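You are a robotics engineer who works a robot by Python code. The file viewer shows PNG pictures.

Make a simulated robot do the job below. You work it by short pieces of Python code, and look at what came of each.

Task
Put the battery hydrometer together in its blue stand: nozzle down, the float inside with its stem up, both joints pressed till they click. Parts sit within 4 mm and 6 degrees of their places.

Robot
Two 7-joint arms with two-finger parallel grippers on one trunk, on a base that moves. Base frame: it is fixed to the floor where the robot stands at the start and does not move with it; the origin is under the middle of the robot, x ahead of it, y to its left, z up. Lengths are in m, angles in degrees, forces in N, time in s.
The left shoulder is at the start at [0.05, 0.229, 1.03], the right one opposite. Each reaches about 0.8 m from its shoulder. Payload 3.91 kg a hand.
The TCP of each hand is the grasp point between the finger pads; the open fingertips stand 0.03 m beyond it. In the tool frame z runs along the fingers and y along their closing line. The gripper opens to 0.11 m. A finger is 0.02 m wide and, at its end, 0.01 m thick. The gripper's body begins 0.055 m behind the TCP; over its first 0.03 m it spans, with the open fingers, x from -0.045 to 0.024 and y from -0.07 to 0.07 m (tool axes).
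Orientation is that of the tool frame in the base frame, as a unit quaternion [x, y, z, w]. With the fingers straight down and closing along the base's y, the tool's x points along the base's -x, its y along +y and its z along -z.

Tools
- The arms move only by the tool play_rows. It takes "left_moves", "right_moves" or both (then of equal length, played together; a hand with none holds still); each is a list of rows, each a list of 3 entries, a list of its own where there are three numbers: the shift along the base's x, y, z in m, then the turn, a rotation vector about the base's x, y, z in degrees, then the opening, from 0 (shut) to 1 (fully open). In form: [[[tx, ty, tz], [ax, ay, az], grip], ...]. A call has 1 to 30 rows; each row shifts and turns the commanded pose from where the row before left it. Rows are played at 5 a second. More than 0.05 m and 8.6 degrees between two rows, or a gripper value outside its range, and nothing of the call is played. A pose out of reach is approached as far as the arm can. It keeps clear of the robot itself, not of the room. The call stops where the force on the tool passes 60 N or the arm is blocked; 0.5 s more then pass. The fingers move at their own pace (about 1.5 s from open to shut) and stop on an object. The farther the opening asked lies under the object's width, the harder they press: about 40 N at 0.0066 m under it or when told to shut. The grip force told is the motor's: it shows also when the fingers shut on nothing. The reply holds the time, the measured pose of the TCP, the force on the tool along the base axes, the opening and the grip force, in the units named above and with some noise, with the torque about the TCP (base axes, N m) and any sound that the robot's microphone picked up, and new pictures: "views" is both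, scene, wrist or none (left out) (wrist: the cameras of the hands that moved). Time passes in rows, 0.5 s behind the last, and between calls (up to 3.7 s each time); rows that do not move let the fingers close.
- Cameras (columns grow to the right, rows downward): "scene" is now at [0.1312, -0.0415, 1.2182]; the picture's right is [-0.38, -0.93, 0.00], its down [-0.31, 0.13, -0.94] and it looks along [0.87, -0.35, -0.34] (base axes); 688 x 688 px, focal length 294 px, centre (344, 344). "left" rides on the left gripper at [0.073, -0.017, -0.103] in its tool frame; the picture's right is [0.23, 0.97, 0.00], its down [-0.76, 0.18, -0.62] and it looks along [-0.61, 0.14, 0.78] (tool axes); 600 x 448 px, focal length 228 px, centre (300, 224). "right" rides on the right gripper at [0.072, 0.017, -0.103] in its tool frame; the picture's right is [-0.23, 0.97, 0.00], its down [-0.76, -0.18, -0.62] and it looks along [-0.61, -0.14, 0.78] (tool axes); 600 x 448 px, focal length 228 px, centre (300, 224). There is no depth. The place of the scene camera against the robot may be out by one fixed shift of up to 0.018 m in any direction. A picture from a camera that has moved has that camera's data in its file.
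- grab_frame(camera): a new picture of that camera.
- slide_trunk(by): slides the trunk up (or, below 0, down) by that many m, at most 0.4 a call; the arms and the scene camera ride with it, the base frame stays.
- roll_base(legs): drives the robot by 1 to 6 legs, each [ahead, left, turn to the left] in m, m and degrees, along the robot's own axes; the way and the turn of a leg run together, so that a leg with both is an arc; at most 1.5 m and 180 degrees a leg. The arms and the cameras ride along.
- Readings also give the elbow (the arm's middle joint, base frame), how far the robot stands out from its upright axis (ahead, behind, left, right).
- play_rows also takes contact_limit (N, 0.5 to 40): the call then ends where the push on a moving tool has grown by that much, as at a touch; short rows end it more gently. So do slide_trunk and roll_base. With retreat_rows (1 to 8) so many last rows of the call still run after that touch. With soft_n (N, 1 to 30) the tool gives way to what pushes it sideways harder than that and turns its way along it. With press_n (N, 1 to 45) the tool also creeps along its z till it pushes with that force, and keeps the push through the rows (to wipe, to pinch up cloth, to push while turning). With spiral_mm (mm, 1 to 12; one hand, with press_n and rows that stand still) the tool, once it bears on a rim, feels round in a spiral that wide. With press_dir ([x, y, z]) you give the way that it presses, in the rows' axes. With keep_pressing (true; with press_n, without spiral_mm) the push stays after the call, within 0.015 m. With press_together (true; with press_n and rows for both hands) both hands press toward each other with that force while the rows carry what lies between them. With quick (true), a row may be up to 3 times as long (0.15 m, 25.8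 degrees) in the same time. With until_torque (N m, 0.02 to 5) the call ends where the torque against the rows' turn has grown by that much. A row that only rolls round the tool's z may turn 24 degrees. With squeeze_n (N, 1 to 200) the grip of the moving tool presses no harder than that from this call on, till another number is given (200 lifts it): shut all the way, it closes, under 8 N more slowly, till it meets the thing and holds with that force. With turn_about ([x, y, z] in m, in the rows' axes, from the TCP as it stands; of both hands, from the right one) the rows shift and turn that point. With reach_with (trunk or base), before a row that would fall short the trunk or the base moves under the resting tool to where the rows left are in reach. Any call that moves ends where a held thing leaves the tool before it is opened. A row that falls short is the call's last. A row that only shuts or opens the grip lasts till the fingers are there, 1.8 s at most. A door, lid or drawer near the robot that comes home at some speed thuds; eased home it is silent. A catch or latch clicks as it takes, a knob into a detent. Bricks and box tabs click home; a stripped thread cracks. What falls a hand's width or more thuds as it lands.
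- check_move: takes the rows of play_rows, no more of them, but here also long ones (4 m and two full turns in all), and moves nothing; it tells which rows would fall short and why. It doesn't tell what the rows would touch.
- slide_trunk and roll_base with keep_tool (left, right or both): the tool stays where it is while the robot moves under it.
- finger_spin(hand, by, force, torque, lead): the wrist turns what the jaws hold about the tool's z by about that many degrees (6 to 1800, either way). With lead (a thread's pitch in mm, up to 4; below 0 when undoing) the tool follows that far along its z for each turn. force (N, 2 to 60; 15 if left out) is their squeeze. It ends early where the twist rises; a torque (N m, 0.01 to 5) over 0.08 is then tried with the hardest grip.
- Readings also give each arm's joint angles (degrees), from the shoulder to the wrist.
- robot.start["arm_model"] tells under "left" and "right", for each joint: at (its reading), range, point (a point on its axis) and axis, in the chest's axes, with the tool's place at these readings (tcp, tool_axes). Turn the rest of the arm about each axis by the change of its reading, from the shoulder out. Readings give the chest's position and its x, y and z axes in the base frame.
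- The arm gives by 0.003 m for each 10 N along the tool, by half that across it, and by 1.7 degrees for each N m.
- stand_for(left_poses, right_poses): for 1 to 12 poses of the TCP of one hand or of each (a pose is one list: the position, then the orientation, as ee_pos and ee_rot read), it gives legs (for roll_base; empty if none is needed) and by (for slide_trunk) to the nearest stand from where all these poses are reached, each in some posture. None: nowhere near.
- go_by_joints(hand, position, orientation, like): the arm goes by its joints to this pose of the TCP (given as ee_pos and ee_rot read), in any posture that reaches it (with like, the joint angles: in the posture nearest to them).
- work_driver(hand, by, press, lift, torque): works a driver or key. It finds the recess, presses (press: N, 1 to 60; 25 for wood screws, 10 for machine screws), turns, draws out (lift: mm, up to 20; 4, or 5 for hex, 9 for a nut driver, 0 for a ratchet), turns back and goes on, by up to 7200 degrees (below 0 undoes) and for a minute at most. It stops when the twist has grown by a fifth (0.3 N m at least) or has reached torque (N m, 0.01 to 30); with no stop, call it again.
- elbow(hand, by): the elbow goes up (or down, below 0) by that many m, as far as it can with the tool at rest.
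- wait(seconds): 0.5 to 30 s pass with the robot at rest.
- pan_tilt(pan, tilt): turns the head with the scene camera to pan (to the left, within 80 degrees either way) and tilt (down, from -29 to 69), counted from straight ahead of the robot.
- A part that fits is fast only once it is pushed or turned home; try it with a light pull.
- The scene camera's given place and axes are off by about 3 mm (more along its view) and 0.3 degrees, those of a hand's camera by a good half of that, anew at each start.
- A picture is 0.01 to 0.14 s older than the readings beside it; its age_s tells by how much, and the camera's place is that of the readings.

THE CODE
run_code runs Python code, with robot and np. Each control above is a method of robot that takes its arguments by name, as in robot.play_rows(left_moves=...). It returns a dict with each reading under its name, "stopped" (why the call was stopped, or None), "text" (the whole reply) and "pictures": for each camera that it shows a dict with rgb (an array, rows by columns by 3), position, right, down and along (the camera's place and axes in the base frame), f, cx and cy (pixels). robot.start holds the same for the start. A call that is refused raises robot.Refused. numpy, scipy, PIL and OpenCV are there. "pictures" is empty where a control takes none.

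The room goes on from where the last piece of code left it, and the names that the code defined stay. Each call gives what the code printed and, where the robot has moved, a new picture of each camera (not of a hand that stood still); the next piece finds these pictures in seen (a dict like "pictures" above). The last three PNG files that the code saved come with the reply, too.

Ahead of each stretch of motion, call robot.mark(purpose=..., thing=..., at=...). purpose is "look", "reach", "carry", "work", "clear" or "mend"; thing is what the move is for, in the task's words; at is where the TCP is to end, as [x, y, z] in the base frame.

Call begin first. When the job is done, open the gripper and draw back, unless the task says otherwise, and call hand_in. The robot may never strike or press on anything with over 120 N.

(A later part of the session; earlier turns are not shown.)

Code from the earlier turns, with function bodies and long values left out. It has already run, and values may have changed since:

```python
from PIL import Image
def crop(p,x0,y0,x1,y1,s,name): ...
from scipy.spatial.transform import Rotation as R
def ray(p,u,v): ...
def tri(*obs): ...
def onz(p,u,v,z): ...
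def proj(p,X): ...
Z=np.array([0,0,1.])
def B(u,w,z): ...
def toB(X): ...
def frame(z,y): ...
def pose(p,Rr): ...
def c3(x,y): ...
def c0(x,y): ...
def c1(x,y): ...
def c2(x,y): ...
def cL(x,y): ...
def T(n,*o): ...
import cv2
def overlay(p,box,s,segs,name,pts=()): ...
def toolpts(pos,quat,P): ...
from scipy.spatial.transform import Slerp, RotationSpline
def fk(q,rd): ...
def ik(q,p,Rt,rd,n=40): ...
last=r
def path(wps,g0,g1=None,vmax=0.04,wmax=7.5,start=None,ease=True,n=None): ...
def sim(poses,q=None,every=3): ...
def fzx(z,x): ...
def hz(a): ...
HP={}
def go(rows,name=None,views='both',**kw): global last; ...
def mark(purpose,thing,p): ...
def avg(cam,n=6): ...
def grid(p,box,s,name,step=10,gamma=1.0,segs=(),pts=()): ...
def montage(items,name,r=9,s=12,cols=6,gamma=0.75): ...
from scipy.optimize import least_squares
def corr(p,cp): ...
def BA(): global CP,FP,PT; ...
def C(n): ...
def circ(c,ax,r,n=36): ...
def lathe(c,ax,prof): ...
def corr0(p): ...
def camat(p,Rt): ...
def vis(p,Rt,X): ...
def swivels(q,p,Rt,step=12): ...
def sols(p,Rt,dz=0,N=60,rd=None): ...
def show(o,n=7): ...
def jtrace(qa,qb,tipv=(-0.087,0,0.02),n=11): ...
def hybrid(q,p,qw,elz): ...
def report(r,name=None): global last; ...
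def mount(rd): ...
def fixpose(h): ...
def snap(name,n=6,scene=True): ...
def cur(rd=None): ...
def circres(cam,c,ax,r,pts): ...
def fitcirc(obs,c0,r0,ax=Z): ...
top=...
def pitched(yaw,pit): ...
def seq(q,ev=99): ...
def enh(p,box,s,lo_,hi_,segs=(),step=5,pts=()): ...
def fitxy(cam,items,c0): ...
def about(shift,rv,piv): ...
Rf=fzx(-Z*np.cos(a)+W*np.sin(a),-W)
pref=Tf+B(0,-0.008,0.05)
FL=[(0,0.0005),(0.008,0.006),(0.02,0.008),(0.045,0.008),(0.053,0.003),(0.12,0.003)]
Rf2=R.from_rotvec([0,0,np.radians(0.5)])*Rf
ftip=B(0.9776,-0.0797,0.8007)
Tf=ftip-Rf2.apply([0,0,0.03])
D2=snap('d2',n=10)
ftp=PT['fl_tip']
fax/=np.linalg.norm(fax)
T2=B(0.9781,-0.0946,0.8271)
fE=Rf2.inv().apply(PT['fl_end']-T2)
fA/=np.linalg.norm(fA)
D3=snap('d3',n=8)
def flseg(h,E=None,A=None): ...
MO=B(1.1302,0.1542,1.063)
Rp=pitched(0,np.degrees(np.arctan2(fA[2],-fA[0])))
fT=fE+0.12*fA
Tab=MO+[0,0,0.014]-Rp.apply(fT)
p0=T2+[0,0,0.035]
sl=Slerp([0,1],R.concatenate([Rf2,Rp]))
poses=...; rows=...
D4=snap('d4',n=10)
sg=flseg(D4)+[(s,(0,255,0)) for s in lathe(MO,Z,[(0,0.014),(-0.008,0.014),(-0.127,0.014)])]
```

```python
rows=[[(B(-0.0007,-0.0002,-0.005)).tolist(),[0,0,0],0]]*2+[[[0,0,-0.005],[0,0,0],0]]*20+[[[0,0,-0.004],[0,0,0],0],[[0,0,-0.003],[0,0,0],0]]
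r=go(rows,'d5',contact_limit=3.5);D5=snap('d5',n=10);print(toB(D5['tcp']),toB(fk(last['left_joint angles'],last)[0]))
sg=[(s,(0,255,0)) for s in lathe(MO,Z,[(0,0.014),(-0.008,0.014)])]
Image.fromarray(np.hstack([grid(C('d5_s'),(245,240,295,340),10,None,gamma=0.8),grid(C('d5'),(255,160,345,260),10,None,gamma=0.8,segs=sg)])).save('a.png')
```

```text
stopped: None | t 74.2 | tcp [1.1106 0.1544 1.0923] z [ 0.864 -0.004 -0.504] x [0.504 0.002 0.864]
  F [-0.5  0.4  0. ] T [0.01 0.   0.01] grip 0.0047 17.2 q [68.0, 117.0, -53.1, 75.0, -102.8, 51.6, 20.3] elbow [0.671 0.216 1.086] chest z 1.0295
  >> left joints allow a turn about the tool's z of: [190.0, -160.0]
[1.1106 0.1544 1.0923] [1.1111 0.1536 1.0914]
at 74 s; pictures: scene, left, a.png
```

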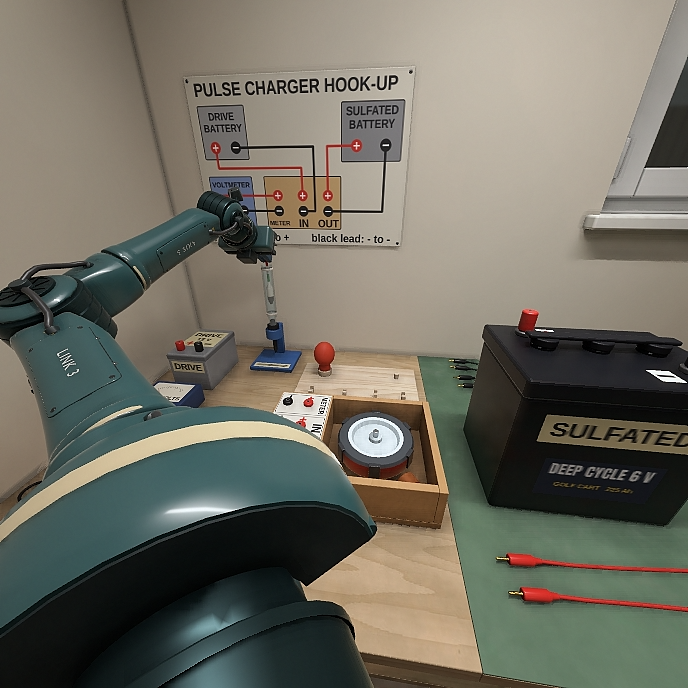

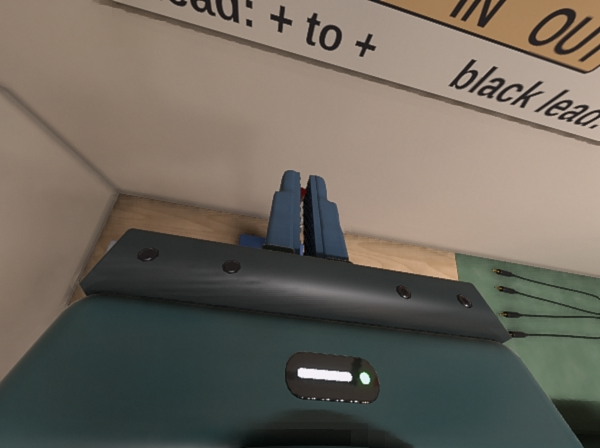

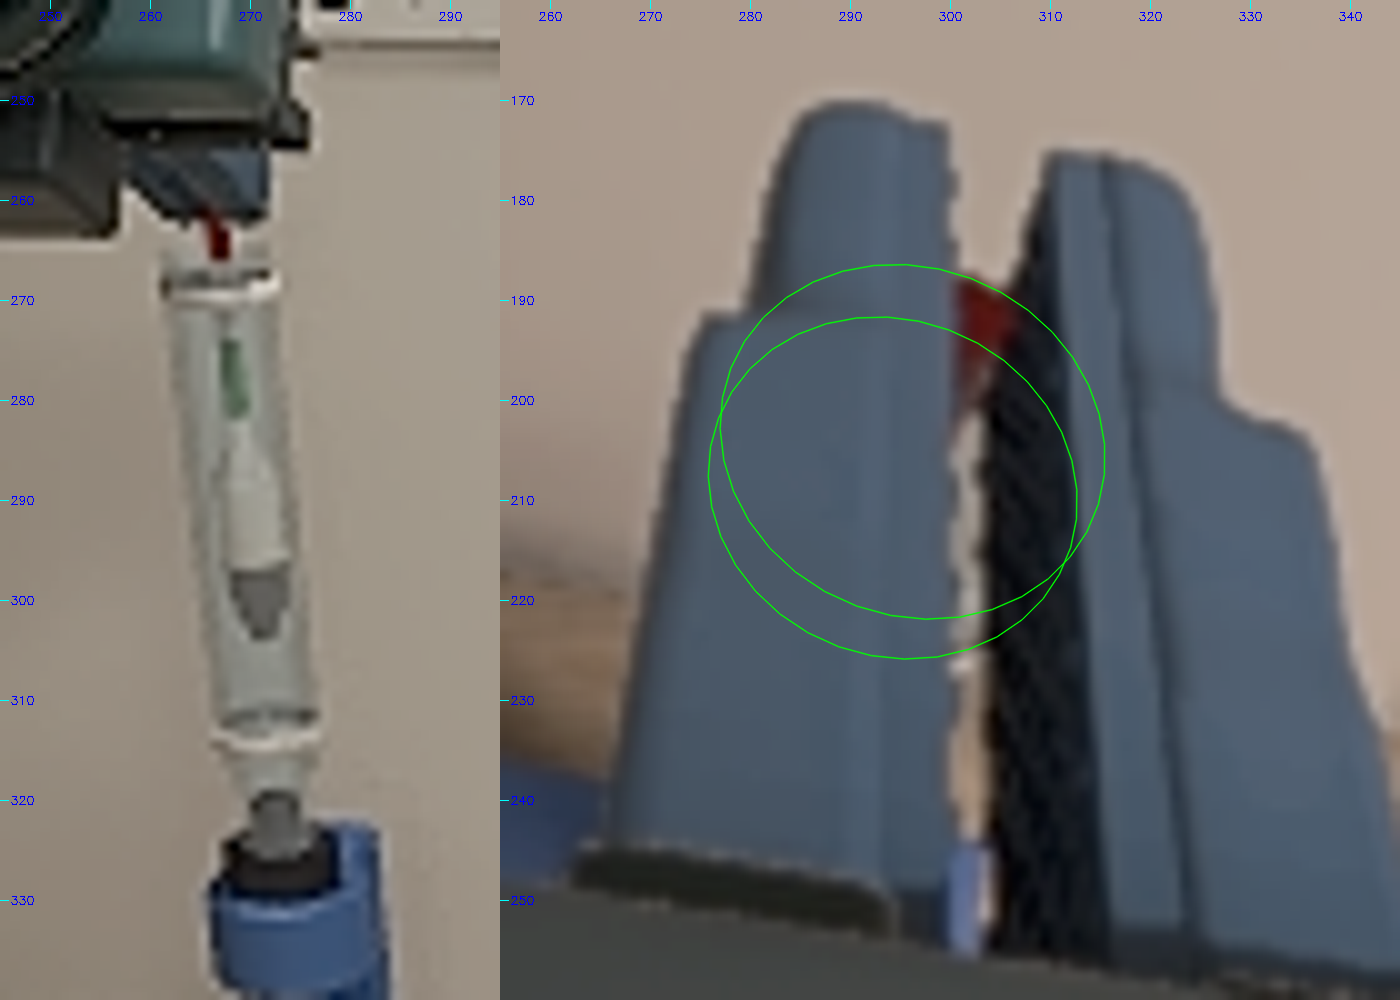

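```python
r=go([[[0,0,-0.003],[0,0,0],0],[[0,0,0],[0,0,0],0]],None,views='none')
mark('clear','float',B(1.111,0.154,1.089))
r=go([[[0,0,0],[0,0,0],0.45]],'d6');D6=snap('d6',n=10);print(toB(D6['tcp']),toB(fk(last['left_joint angles'],last)[0]))
Image.fromarray(np.hstack([grid(C('d6_s'),(245,240,295,340),10,None,gamma=0.8),grid(C('d6'),(255,160,345,260),10,None,gamma=0.8,segs=sg)])).save('a.png')
```

```text
stopped: None | t 74.6 | tcp [1.1113 0.1542 1.0873] z [ 0.864 -0.007 -0.503] x [0.503 0.002 0.864]
  F [ 0.3 -0.9 -0.5] T [-0.01 -0.01  0.  ] grip 0.0047 17.5 q [68.2, 116.9, -53.7, 74.9, -102.8, 51.1, 20.4] elbow [0.671 0.218 1.087] chest z 1.0295
  >> left joints allow a turn about the tool's z of: [190.0, -150.0]
stopped: None | t 75.6 | tcp [1.111  0.1543 1.0875] z [ 0.864 -0.007 -0.503] x [0.503 0.002 0.864]
  F [ 0.2  0.1 -0.1] T [ 0.   -0.01 -0.01] grip 0.0493 0.0 q [68.2, 117.0, -53.7, 74.9, -102.8, 51.1, 20.4] elbow [0.671 0.218 1.087] chest z 1.0295
  >> left joints allow a turn about the tool's z of: [190.0, -150.0]
[1.1111 0.1542 1.0875] [1.1121 0.1546 1.089 ]
at 76 s; pictures: scene, left, a.png
```

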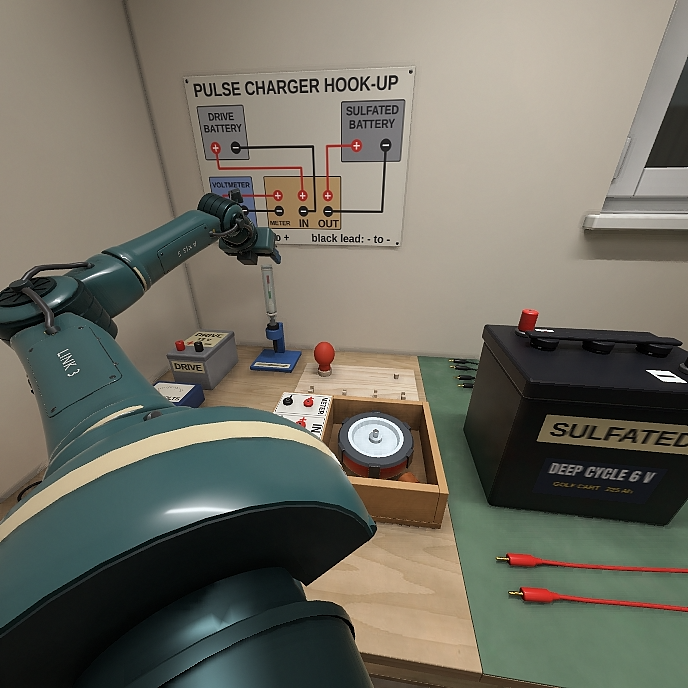

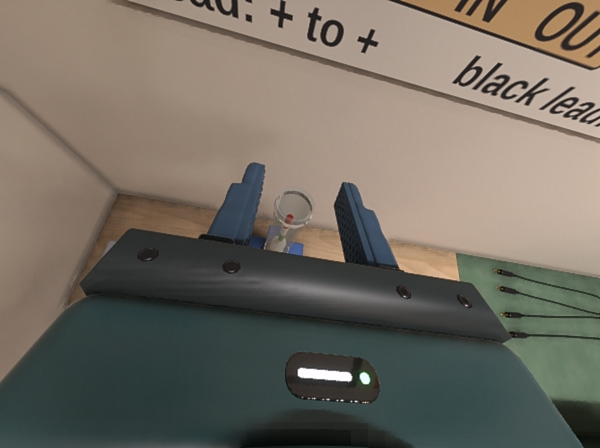

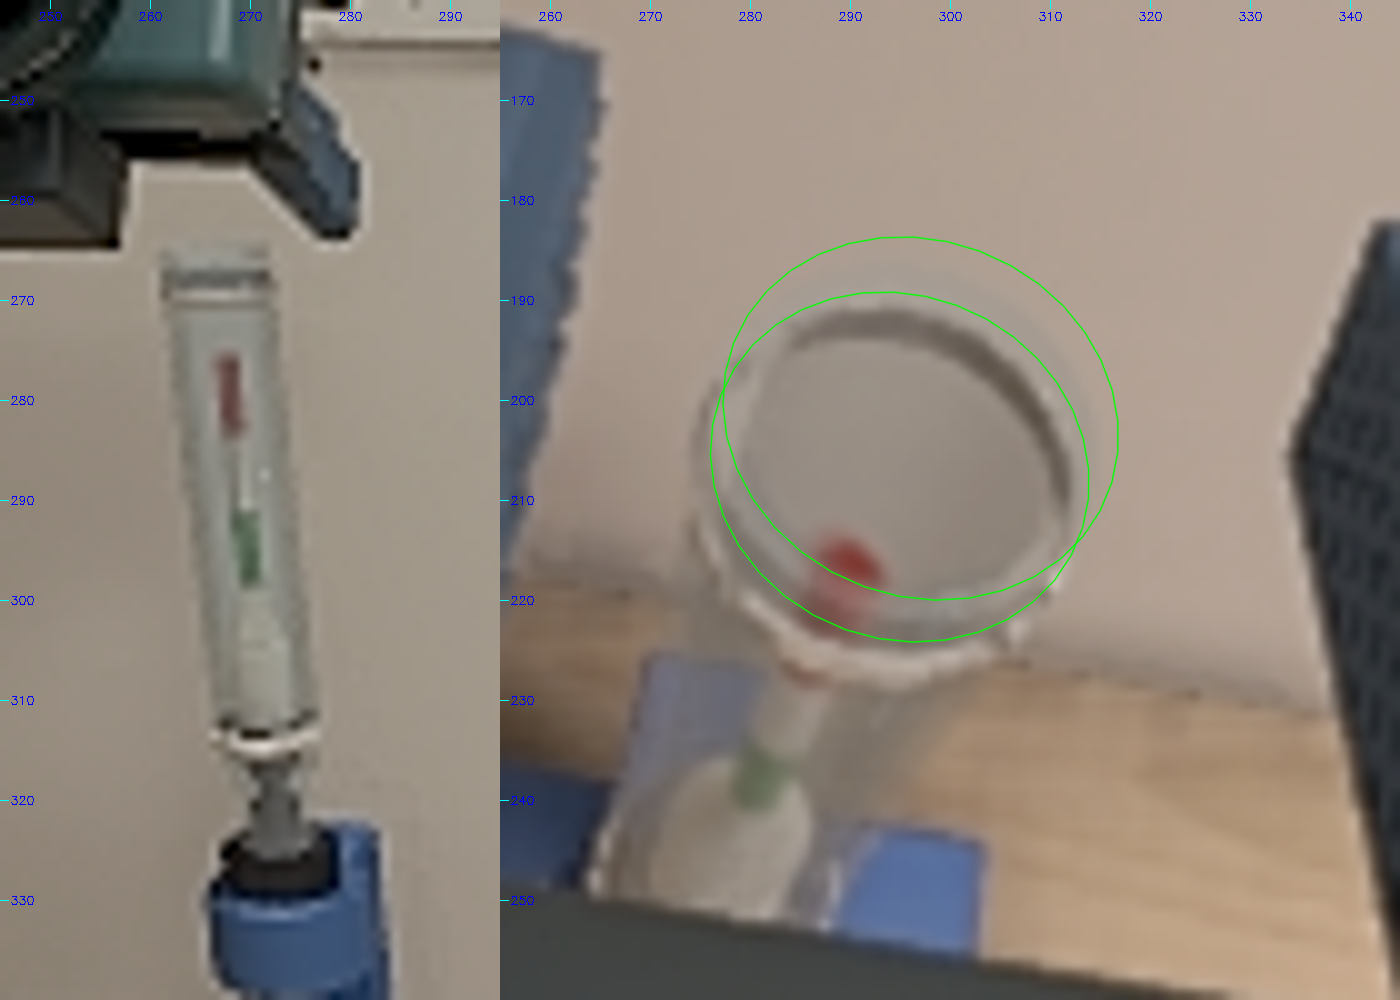

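```python
bu=B(1.077,-0.001,0.790)
BU=[(0,0.018),(0.012,0.018),(0.014,0.0145),(0.028,0.014),(0.045,0.023),(0.06,0.026),(0.075,0.023),(0.09,0.010),(0.093,0.001)]
sgu=lathe(bu,Z,BU)
ims=[grid(C('d1'),(135,135,235,245),6,None,gamma=0.7),grid(C('d2'),(130,150,230,260),6,None,gamma=0.7)]
ims2=[grid(C('d1'),(135,135,235,245),6,None,gamma=0.7,segs=sgu),grid(C('d2'),(130,150,230,260),6,None,gamma=0.7,segs=sgu)]
Image.fromarray(np.vstack([np.hstack(ims),np.hstack(ims2)])).save('a.png')
Image.fromarray(np.hstack([grid(C('c1'),(5,150,145,250),6,None,gamma=0.7,segs=sgu),grid(C('d4_s'),(305,335,345,385),12,None,gamma=0.8,segs=sgu)])).save('b.png')
grid(C('c2'),(0,225,110,335),7,'c.png',gamma=0.7);
```

```text
at 76 s; pictures: a.png, b.png, c.png
```

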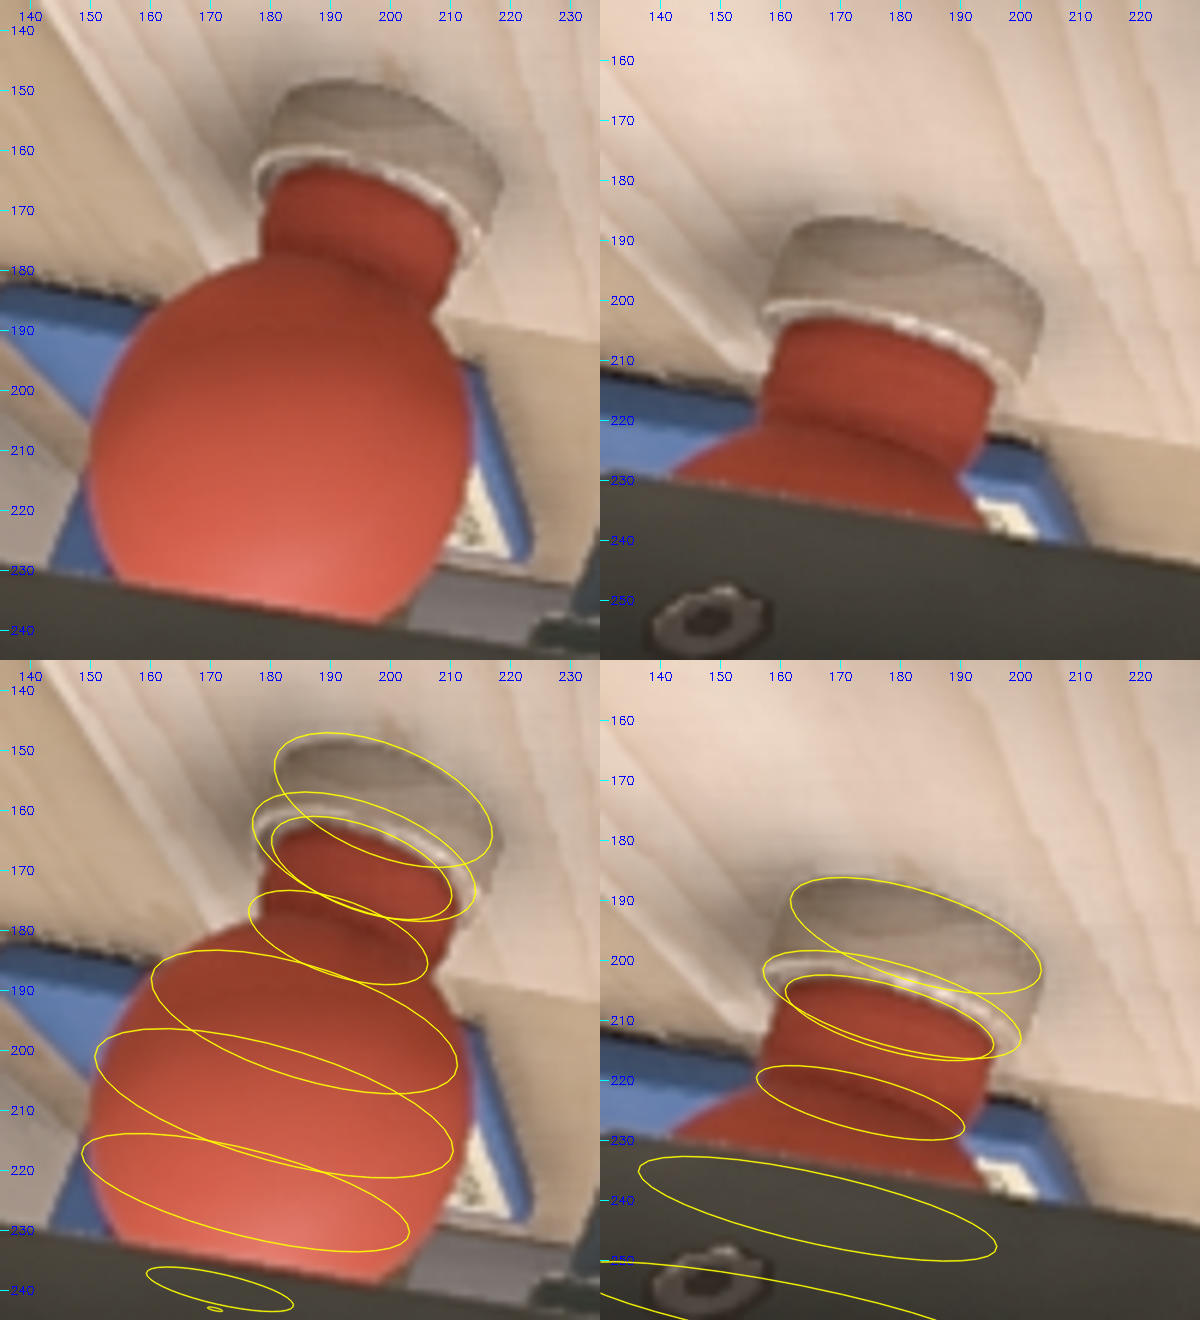

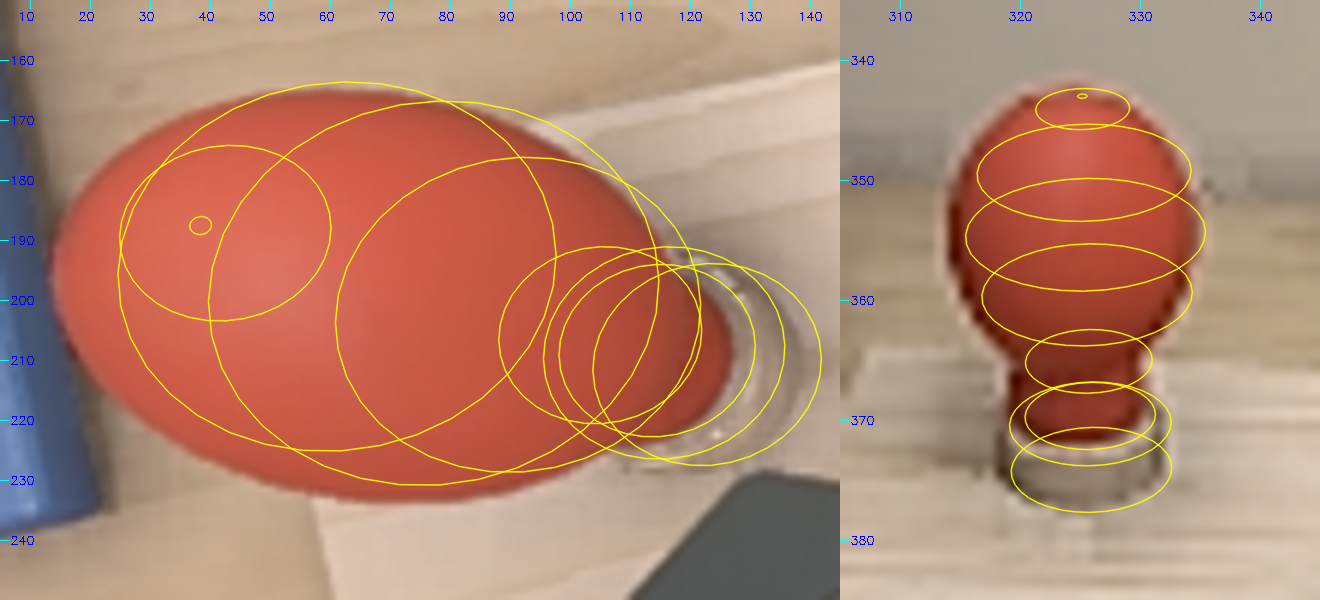

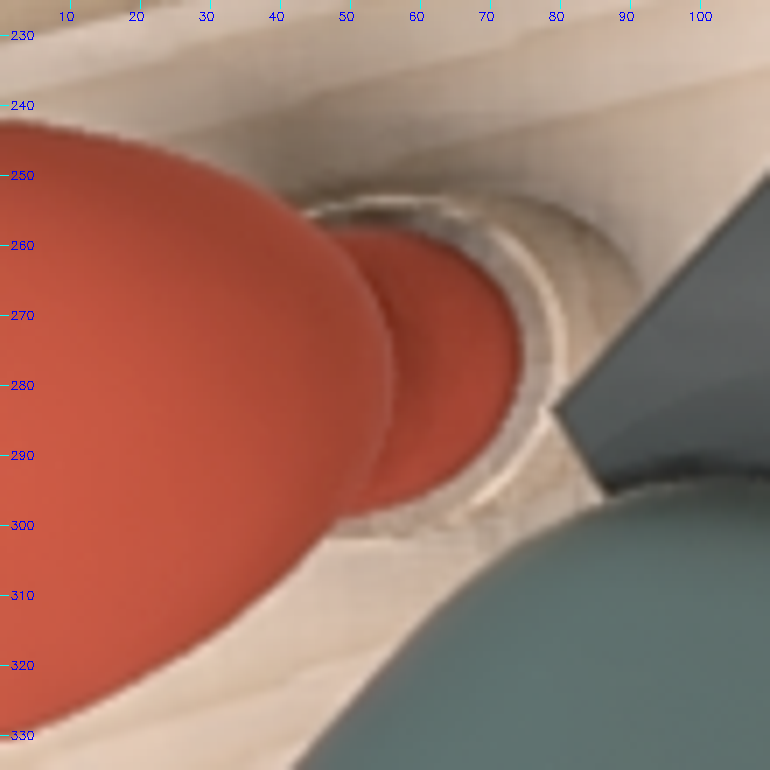

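```python
def redmask_edges(p,box,keep):
    x0,y0,x1,y1=box;s=6
    a=p['rgb'][y0:y1,x0:x1].astype(np.float32);g=(a[...,0]-a[...,1])/(a[...,0]+a[...,1]+10)
    g=cv2.resize(g,None,fx=s,fy=s,interpolation=cv2.INTER_CUBIC)
    m=(g>0.29).astype(np.uint8);cs=cv2.findContours(m,cv2.RETR_EXTERNAL,cv2.CHAIN_APPROX_NONE)[0]
    c=max(cs,key=len)[:,0,:];pts=(c+0.5)/s+[x0,y0]
    return np.array([q for q in pts[::12] if keep(*q)])
def ellres(cam,c,ax,a,b,pts):
    out=[];ax=ax/np.linalg.norm(ax);M=(np.eye(3)-np.outer(ax,ax))/a+np.outer(ax,ax)/b
    for u,v in pts:
        o,d=ray(cam,u,v);oo=M@(o-c);dd=M@d;dd/=np.linalg.norm(dd)
        out.append((np.linalg.norm(np.cross(oo,dd))-1)*a/np.linalg.norm(o-c)*cam['f'])
    return out
E={'c1':redmask_edges(HP['c1'],(5,150,145,250),lambda u,v:u<105),
   'd1':redmask_edges(HP['d1'],(135,150,235,245),lambda u,v:v<226 and v>184+max(0,u-180)*0.3),
   'd3':redmask_edges(HP['d3'],(125,160,225,245),lambda u,v:v<226 and v>198),
   'c2':redmask_edges(HP['c2'],(0,225,110,335),lambda u,v:3<u<40),
   'd4_s':redmask_edges(HP['d4_s'],(305,335,345,385),lambda u,v:v<362)}
cams={n:C(n) for n in E}
f=lambda x:np.concatenate([ellres(cams[n],x[:3],Z,x[3],x[4],E[n]) for n in E])
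s=least_squares(f,np.r_[B(1.076,0,0.853),0.026,0.036],x_scale=1e-3,loss='soft_l1');print(toB(s.x[:3]),s.x[3:],{n:np.round(np.sqrt(np.mean(np.square(ellres(cams[n],s.x[:3],Z,s.x[3],s.x[4],E[n])))),2) for n in E})
BC,Ba,Bb=s.x[:3],s.x[3],s.x[4]
ring=fitcirc({'d1':[(177.5,164),(181,160.3),(188,159.5),(198,162.5),(208,168),(214,174)],'d2':[(157.5,202),(165,200),(176,201.5),(188,205.8),(198,212)],'c2':[(46,255),(57,253.5),(70,257),(78,267),(80,278),(76,290),(69,297)]},B(1.076,0,0.804),0.018)
mo=fitcirc({'d6':[(287,193),(293,191.7),(301,194),(308,200.5),(311.5,208),(295,226.8),(287,225.3),(280,219),(276,210),(303,225)],'d6_s':[(266.8,269.5),(266.7,267.3),(261.3,268.7),(272.4,268)],'d4_s':[(267,270.2),(266.8,268.2),(261.4,269.4),(272.6,268.6)]},MO-[0,0,0.008],0.0135)
print('ring height over the barrel bottom',top[2]-0.7905)
```

```text
[1.0768 0.003  0.8485] [0.0267 0.0333] {'c1': np.float64(0.32), 'd1': np.float64(0.28), 'd3': np.float64(0.88), 'c2': np.float64(0.16), 'd4_s': np.float64(0.36)}
[1.0771 0.0026 0.803 ] r 0.0186 rms 0.56
[1.1283 0.1546 1.054 ] r 0.0136 rms 0.40
ring height over the barrel bottom 0.15178265837709937
at 76 s; pictures: none, as the robot has not moved
```

```python
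zb=0.012
Rb=pitched(-12,40);Tb=BC-Rb.apply([0,0,zb])
p0=B(1.1113,0.1543,1.088);Rc=cur()[1]
rows,poses=path([(p0+B(-0.05,-0.015,0.0),Rc),(B(1.025,0.045,0.965),pitched(-9,37)),(Tb-Rb.apply([0,0,0.045]),Rb),(Tb,Rb)],0.5,0.7,vmax=0.035,start=(p0,Rc))
for i,rw in enumerate(rows):rw[2]=float(min(0.7,0.47+0.04*i))
for (p,Rt),rw in zip(poses,rows):print(toB(p+Rt.apply([0,-(rw[2]*0.055+0.01),0.03])).round(3),end=' ')
print();q=sim(poses,every=4);print(robot.check_move(left_moves=rows)['text'])
mark('reach','red bulb',Tb)
r=go(rows,'e1');E1=snap('e1',n=8);print(toB(E1['tcp']),toB(fk(last['left_joint angles'],last)[0]),toB(Tb))
def fitbulb(n,box=(235,120,370,262)):
    pts=redmask_edges(HP[n],box,lambda u,v:True);cam=C(n)
    return pts
def ellprof(a,b):return [(b*np.sin(t),a*np.cos(t)) for t in np.radians([-40,-20,0,20,40,60,80])]
grid(C('e1'),(220,120,390,265),7,'a.png',gamma=0.8,segs=lathe(BC,Z,ellprof(Ba,Bb)));
```

```text
[1.124 0.187 1.073] [1.097 0.182 1.073] [1.081 0.171 1.069] [1.07  0.153 1.051] [1.062 0.132 1.021] [1.057 0.111 0.986] [1.056 0.092 0.952] [1.058 0.076 0.921] [1.062 0.062 0.888] [1.069 0.053 0.86 ] [1.089 0.049 0.844] [1.1   0.048 0.837] 
0 [1.098 0.152 1.088] [  69.  120.  -55.   79. -103.   51.   23.] err 0.0000 elbow [0.66 0.23 1.09] wrist [0.93 0.15 1.18]
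4 [1.034 0.09  1.037] [  73.  128.  -64.  102. -107.   50.   36.] err 0.0000 elbow [0.62 0.24 1.09] wrist [0.88 0.1  1.14]
8 [1.03  0.019 0.907] [  73.  121.  -82.  108. -122.   41.   51.] err 0.0000 elbow [0.65 0.23 1.07] wrist [0.89 0.05 1.03]
11 [1.068 0.005 0.856] [  73.  112.  -89.   98. -125.   35.   54.] err 0.0000 elbow [0.69 0.21 1.06] wrist [0.93 0.04 0.98]
every row is in reach
stopped: None | t 79.2 | tcp [1.0678 0.0046 0.8569] z [ 0.749 -0.156 -0.643] x [ 0.629 -0.135  0.765]
  F [ 0.8 -0.1 -0.6] T [-0.05  0.01  0.  ] grip 0.0777 0.0 q [70.9, 111.5, -87.8, 97.7, -125.7, 34.3, 54.5] elbow [0.694 0.205 1.063] chest z 1.0304
  >> left joints allow a turn about the tool's z of: [290.0, -130.0]
[1.0678 0.0046 0.8569] [1.0676 0.0047 0.8571] [1.0678 0.005  0.8563]
at 79 s; pictures: scene, left, a.png
```

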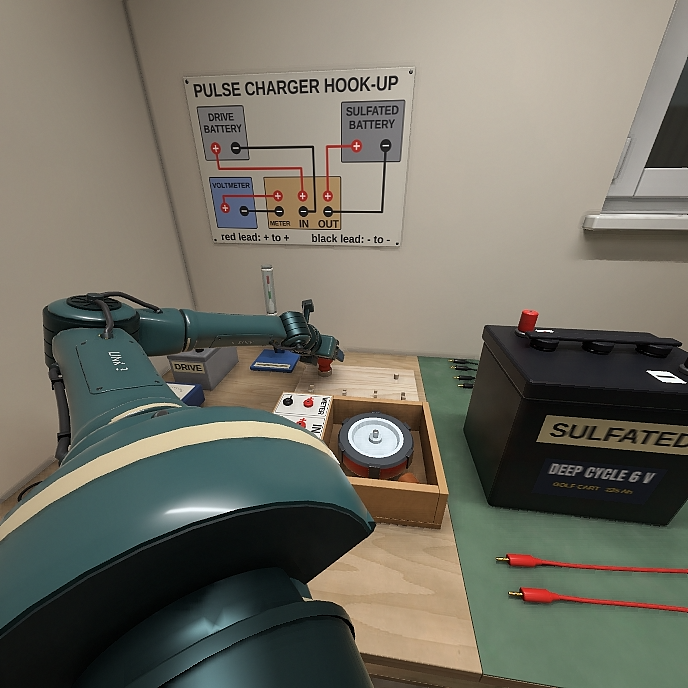

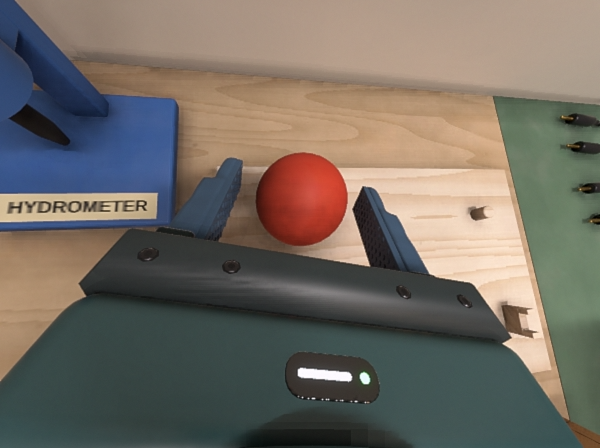

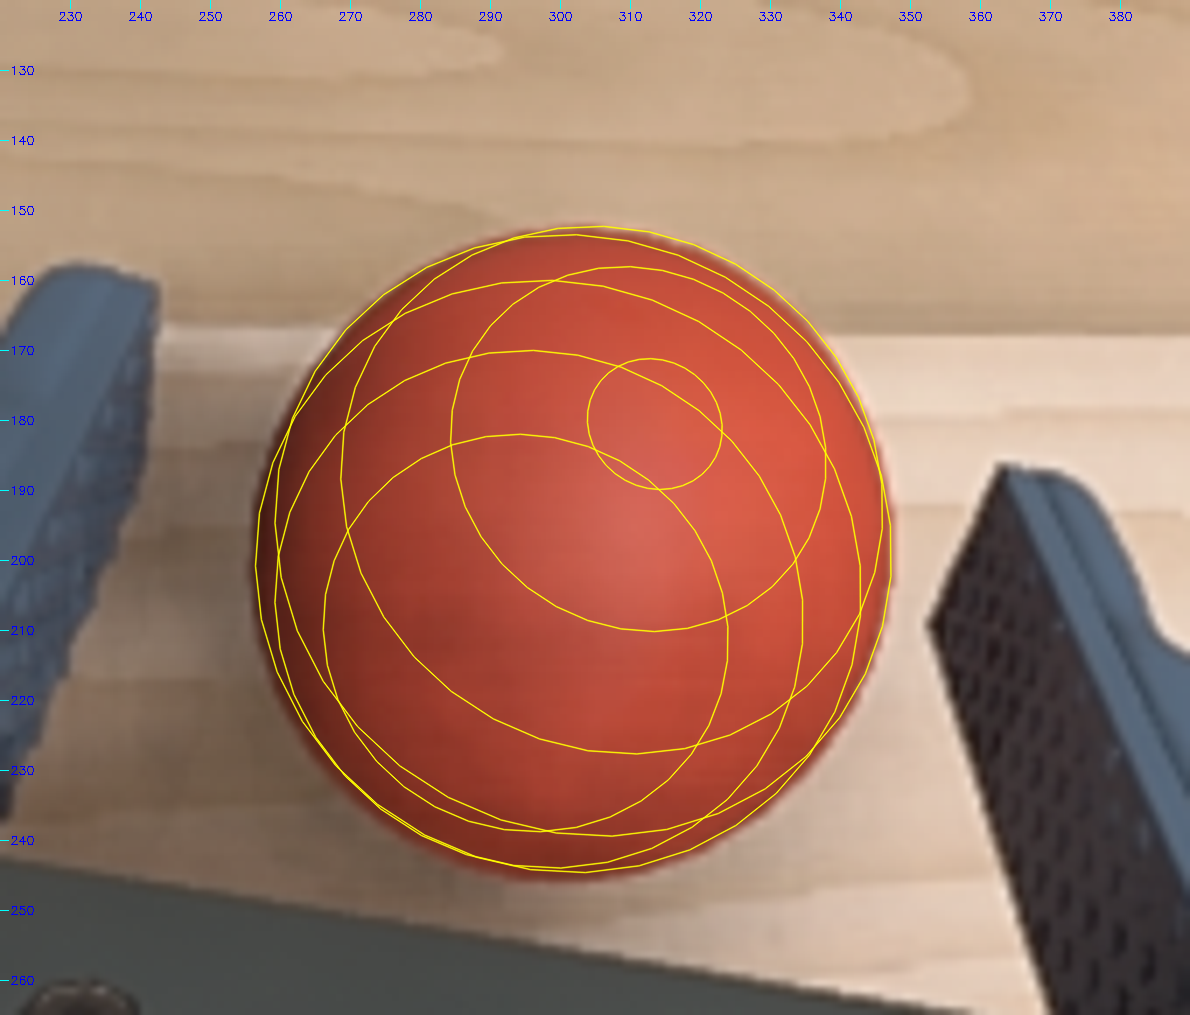

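```python
r=go([[[0,0,0],[0,0,0],0.0]],'e2',squeeze_n=30);E2=snap('e2',n=6)
def bulb_in_hand(n):
    h=HP[n];pts=redmask_edges(h,(245,140,360,255),lambda u,v:v<172+0.0 or v>232);cam=C(n)
    zc=(h['tcp']+h['rot'].apply([0,0,zb]))
    f=lambda x:np.r_[ellres(cam,x,Z,Ba+0.0003,Bb,pts),(x[2]-zc[2])/0.001]
    s=least_squares(f,zc,x_scale=1e-3);return h['rot'].inv().apply(s.x-h['tcp']),np.sqrt(np.mean(s.fun**2))
print(bulb_in_hand('e1'),bulb_in_hand('e2'))
MO=B(1.1287,0.1545,1.061)
Rq=pitched(0,40);cT=np.array([0,0,zb])
Tq=MO+[0,0,0.0455]-Rq.apply(cT);Tab=Tq+[0,0,0.027]
rows,poses=path([(Tb+[0,0,0.03],Rb),(Tb+B(0.008,0.025,0.20),pitched(-9,40)),(Tab+B(-0.018,-0.055,0.008),pitched(-3,40)),(Tab,Rq)],0,vmax=0.04,start=(Tb,Rb))
rows=[[[0,0,0.005],[0,0,0],0]]+rows;rows[1][0][2]-=0.005
for p,Rt in poses:print(toB(p+Rt.apply(cT)-[0,0,0.059]).round(3),end=' ')
print();print(robot.check_move(left_moves=rows)['text'])
mark('carry','red bulb',Tq)
r=go(rows,'e3');E3=snap('e3',n=14);print(toB(E3['tcp']),toB(fk(last['left_joint angles'],last)[0]),toB(Tab),bulb_in_hand('e3'))
bc=E3['tcp']+E3['rot'].apply(cT)
sg=lathe(bc,Z,[(0,Ba),(-0.0455,0.0148),(-0.0575,0.011)])+[(s,(0,255,0)) for s in lathe(MO,Z,[(0,0.014),(-0.007,0.014)])]
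Image.fromarray(np.hstack([grid(C('e3_s'),(245,225,290,285),15,None,step=5,gamma=0.8),grid(C('e3_s'),(245,225,290,285),15,None,step=5,gamma=0.8,segs=sg)])).save('a.png')
```

```text
stopped: None | t 80.4 | tcp [1.0679 0.0048 0.8571] z [ 0.75  -0.155 -0.643] x [ 0.629 -0.135  0.766]
  F [-0.5  0.   1. ] T [-0.02 -0.02  0.01] grip 0.0511 27.0 q [70.9, 111.5, -87.8, 97.7, -125.7, 34.3, 54.5] elbow [0.694 0.205 1.063] chest z 1.0303
  >> left joints allow a turn about the tool's z of: [290.0, -130.0]
(array([-0.0016, -0.0002,  0.0131]), np.float64(0.27019325028243085)) (array([-0.0017,  0.0002,  0.0134]), np.float64(0.3044809355476006))
[1.077 0.003 0.803] [1.077 0.003 0.83 ] [1.078 0.006 0.868] [1.079 0.01  0.907] [1.081 0.017 0.944] [1.084 0.026 0.979] [1.088 0.037 1.013] [1.096 0.058 1.051] [1.105 0.084 1.078] [1.116 0.113 1.082] [1.124 0.141 1.079] [1.129 0.154 1.074] 
every row is in reach
stopped: None | t 83.5 | tcp [1.1182 0.1539 1.1412] z [ 0.761  0.005 -0.648] x [ 0.648 -0.003  0.761]
  F [-0.1 -1.  -0.6] T [-0.01  0.02  0.  ] grip 0.0511 27.3 q [76.7, 87.0, -7.5, 55.2, -142.7, 90.0, -3.8] elbow [0.772 0.123 1.05 ] chest z 1.0318
  >> left joints allow a turn about the tool's z of: [170.0, -180.0]
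[1.1182 0.1539 1.1412] [1.1209 0.1534 1.141 ] [1.1195 0.1545 1.1412] (array([-0.0018,  0.0003,  0.014 ]), np.float64(0.36861047890217263))
at 83 s; pictures: scene, left, a.png
```

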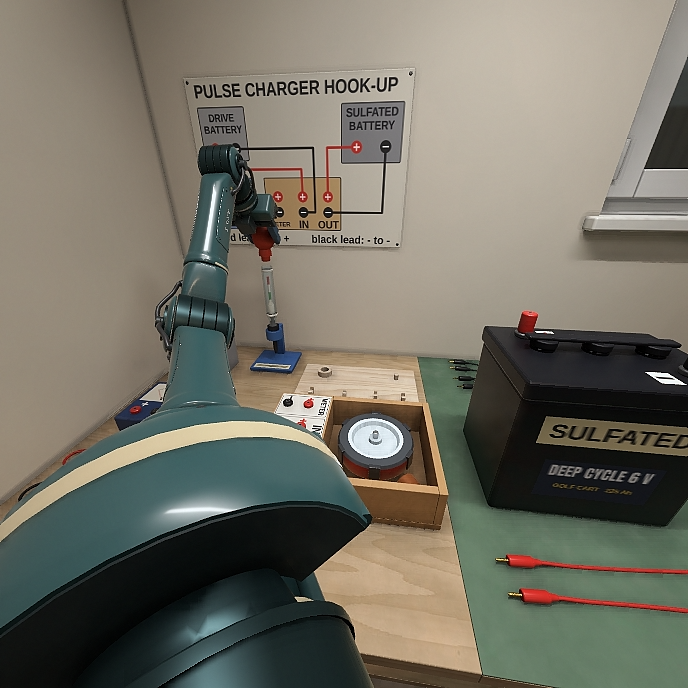

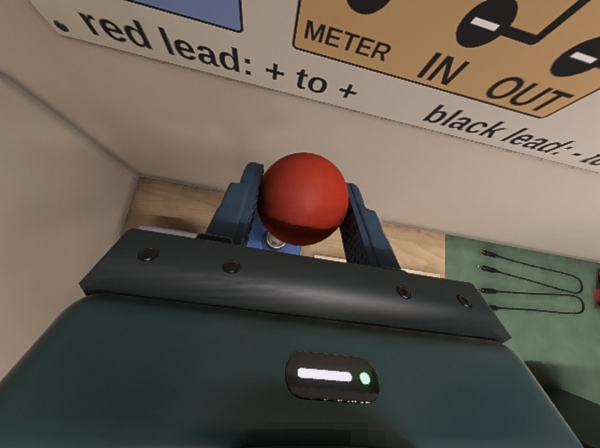

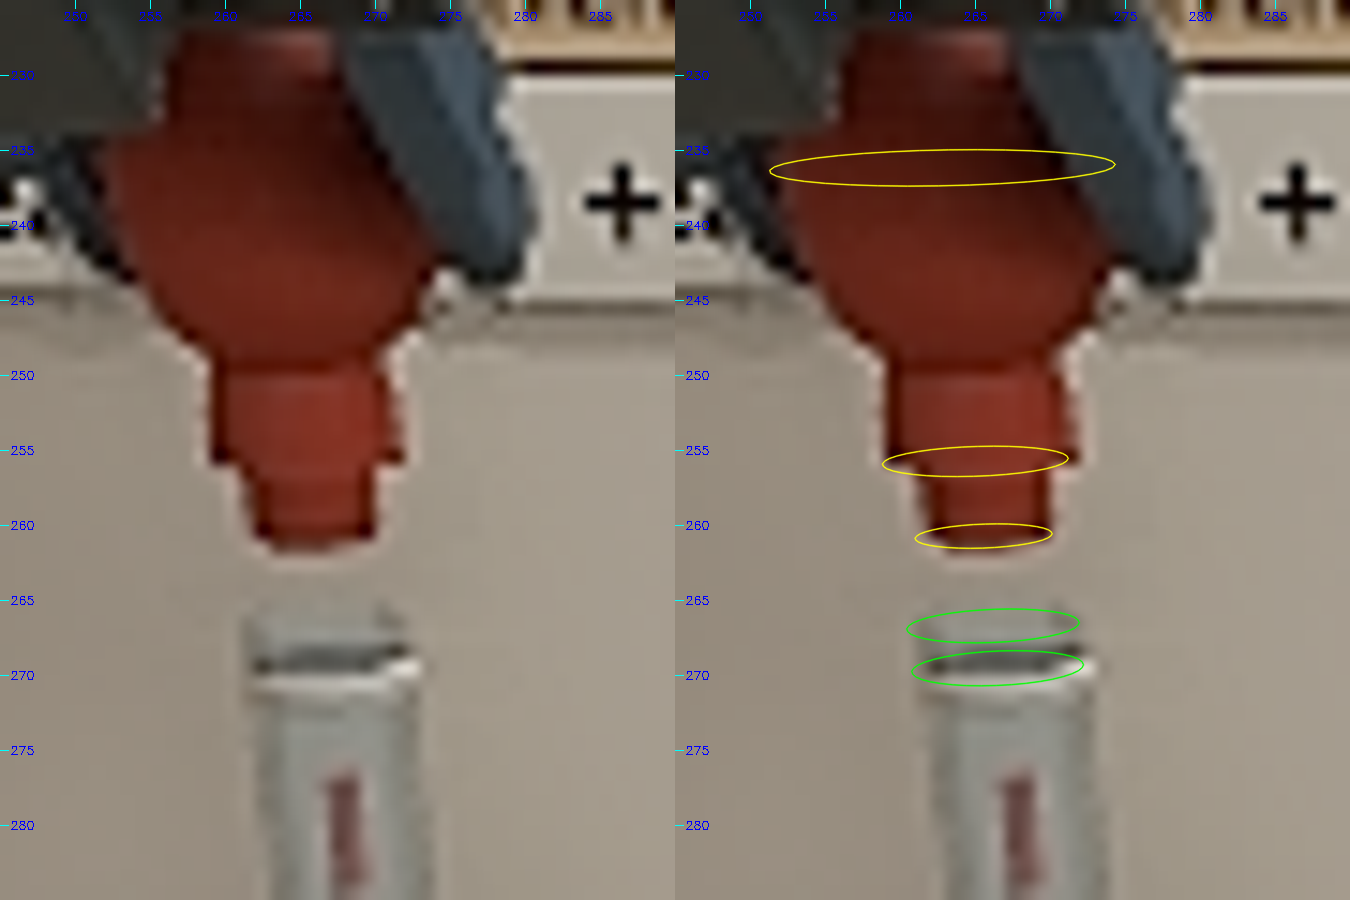

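```python
mark('work','bulb into the barrel',Tq)
rows=[[B(-0.0002,0,-0.004).tolist(),[0,0,0],0]]*2+[[[0,0,-0.002],[0,0,0],0]]*12
r=go(rows,'e4',contact_limit=8);E4=snap('e4',n=10);print(toB(E4['tcp']),toB(fk(last['left_joint angles'],last)[0]),toB(Tq),bulb_in_hand('e4'))
Image.fromarray(np.hstack([grid(C('e4_s'),(245,235,290,295),14,None,step=5,gamma=0.8),grid(C('e4_s'),(245,235,305,375),6,None,gamma=0.8)])).save('a.png')
```

```text
stopped: stopped in row 14 (left hand): the force on the tool changed by as much as was asked; the commanded pose now lies on the row's line, as far along as the tool got | t 87.0 | tcp [1.1175 0.1532 1.1147] z [ 0.771  0.003 -0.636] x [ 0.636 -0.003  0.771]
  F [0.9 0.2 3. ] T [0.02 0.02 0.03] grip 0.0511 27.1 q [74.1, 101.3, -33.3, 60.9, -117.4, 77.0, 7.6] elbow [0.733 0.177 1.062] chest z 1.0314
  >> left joints allow a turn about the tool's z of: [180.0, -160.0]
  >> heard: snap
  >> stopped in row 14 (left hand): the force on the tool changed by as much as was asked; the commanded pose now lies on the row's line, as far along as the tool got
[1.1175 0.1532 1.1147] [1.1195 0.1539 1.1147] [1.1195 0.1545 1.1142] (array([-0.0018,  0.0006,  0.0139]), np.float64(0.7974572487917921))
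at 87 s; pictures: scene, left, a.png
```

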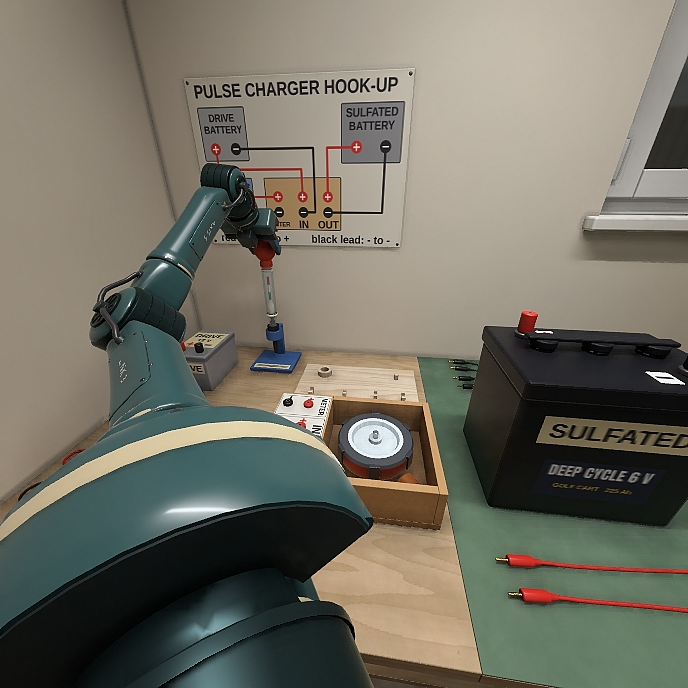

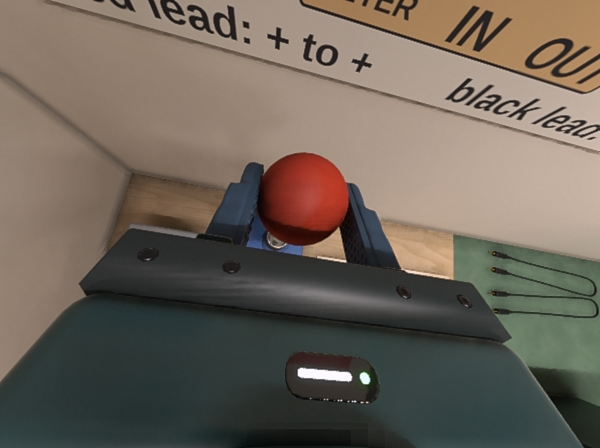

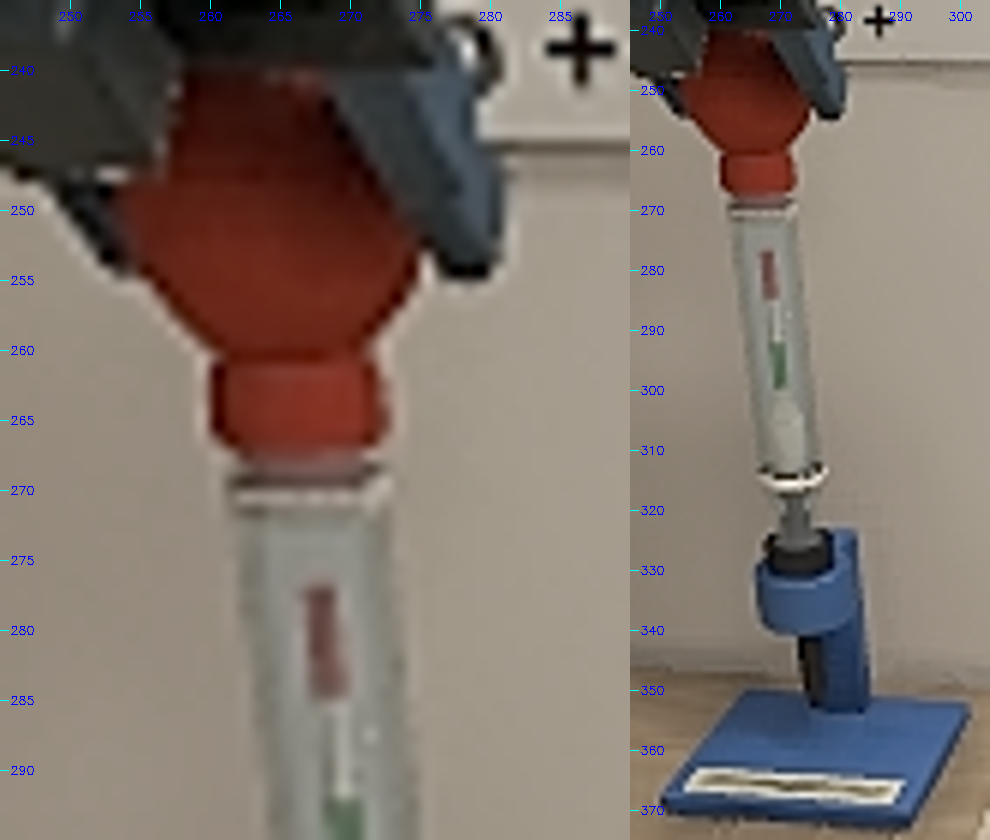

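```python
r=go([[[0,0,0.003],[0,0,0],0]]*3,'e5');E5=snap('e5',n=10);print(toB(fk(last['left_joint angles'],last)[0]))
Image.fromarray(np.hstack([grid(C('e4_s'),(245,235,305,360),8,None,gamma=0.8),grid(C('e5_s'),(245,235,305,360),8,None,gamma=0.8)])).save('a.png')
```

```text
stopped: None | t 88.0 | tcp [1.1174 0.1548 1.124 ] z [ 0.765  0.002 -0.644] x [0.644 0.002 0.765]
  F [ 0.7 -0.3 -0.8] T [-0.04 -0.05 -0.04] grip 0.0511 27.3 q [72.3, 98.9, -26.7, 59.1, -120.9, 80.0, 5.7] elbow [0.735 0.167 1.059] chest z 1.0314
  >> left joints allow a turn about the tool's z of: [180.0, -170.0]
[1.1197 0.1535 1.123 ]
at 88 s; pictures: scene, left, a.png
```

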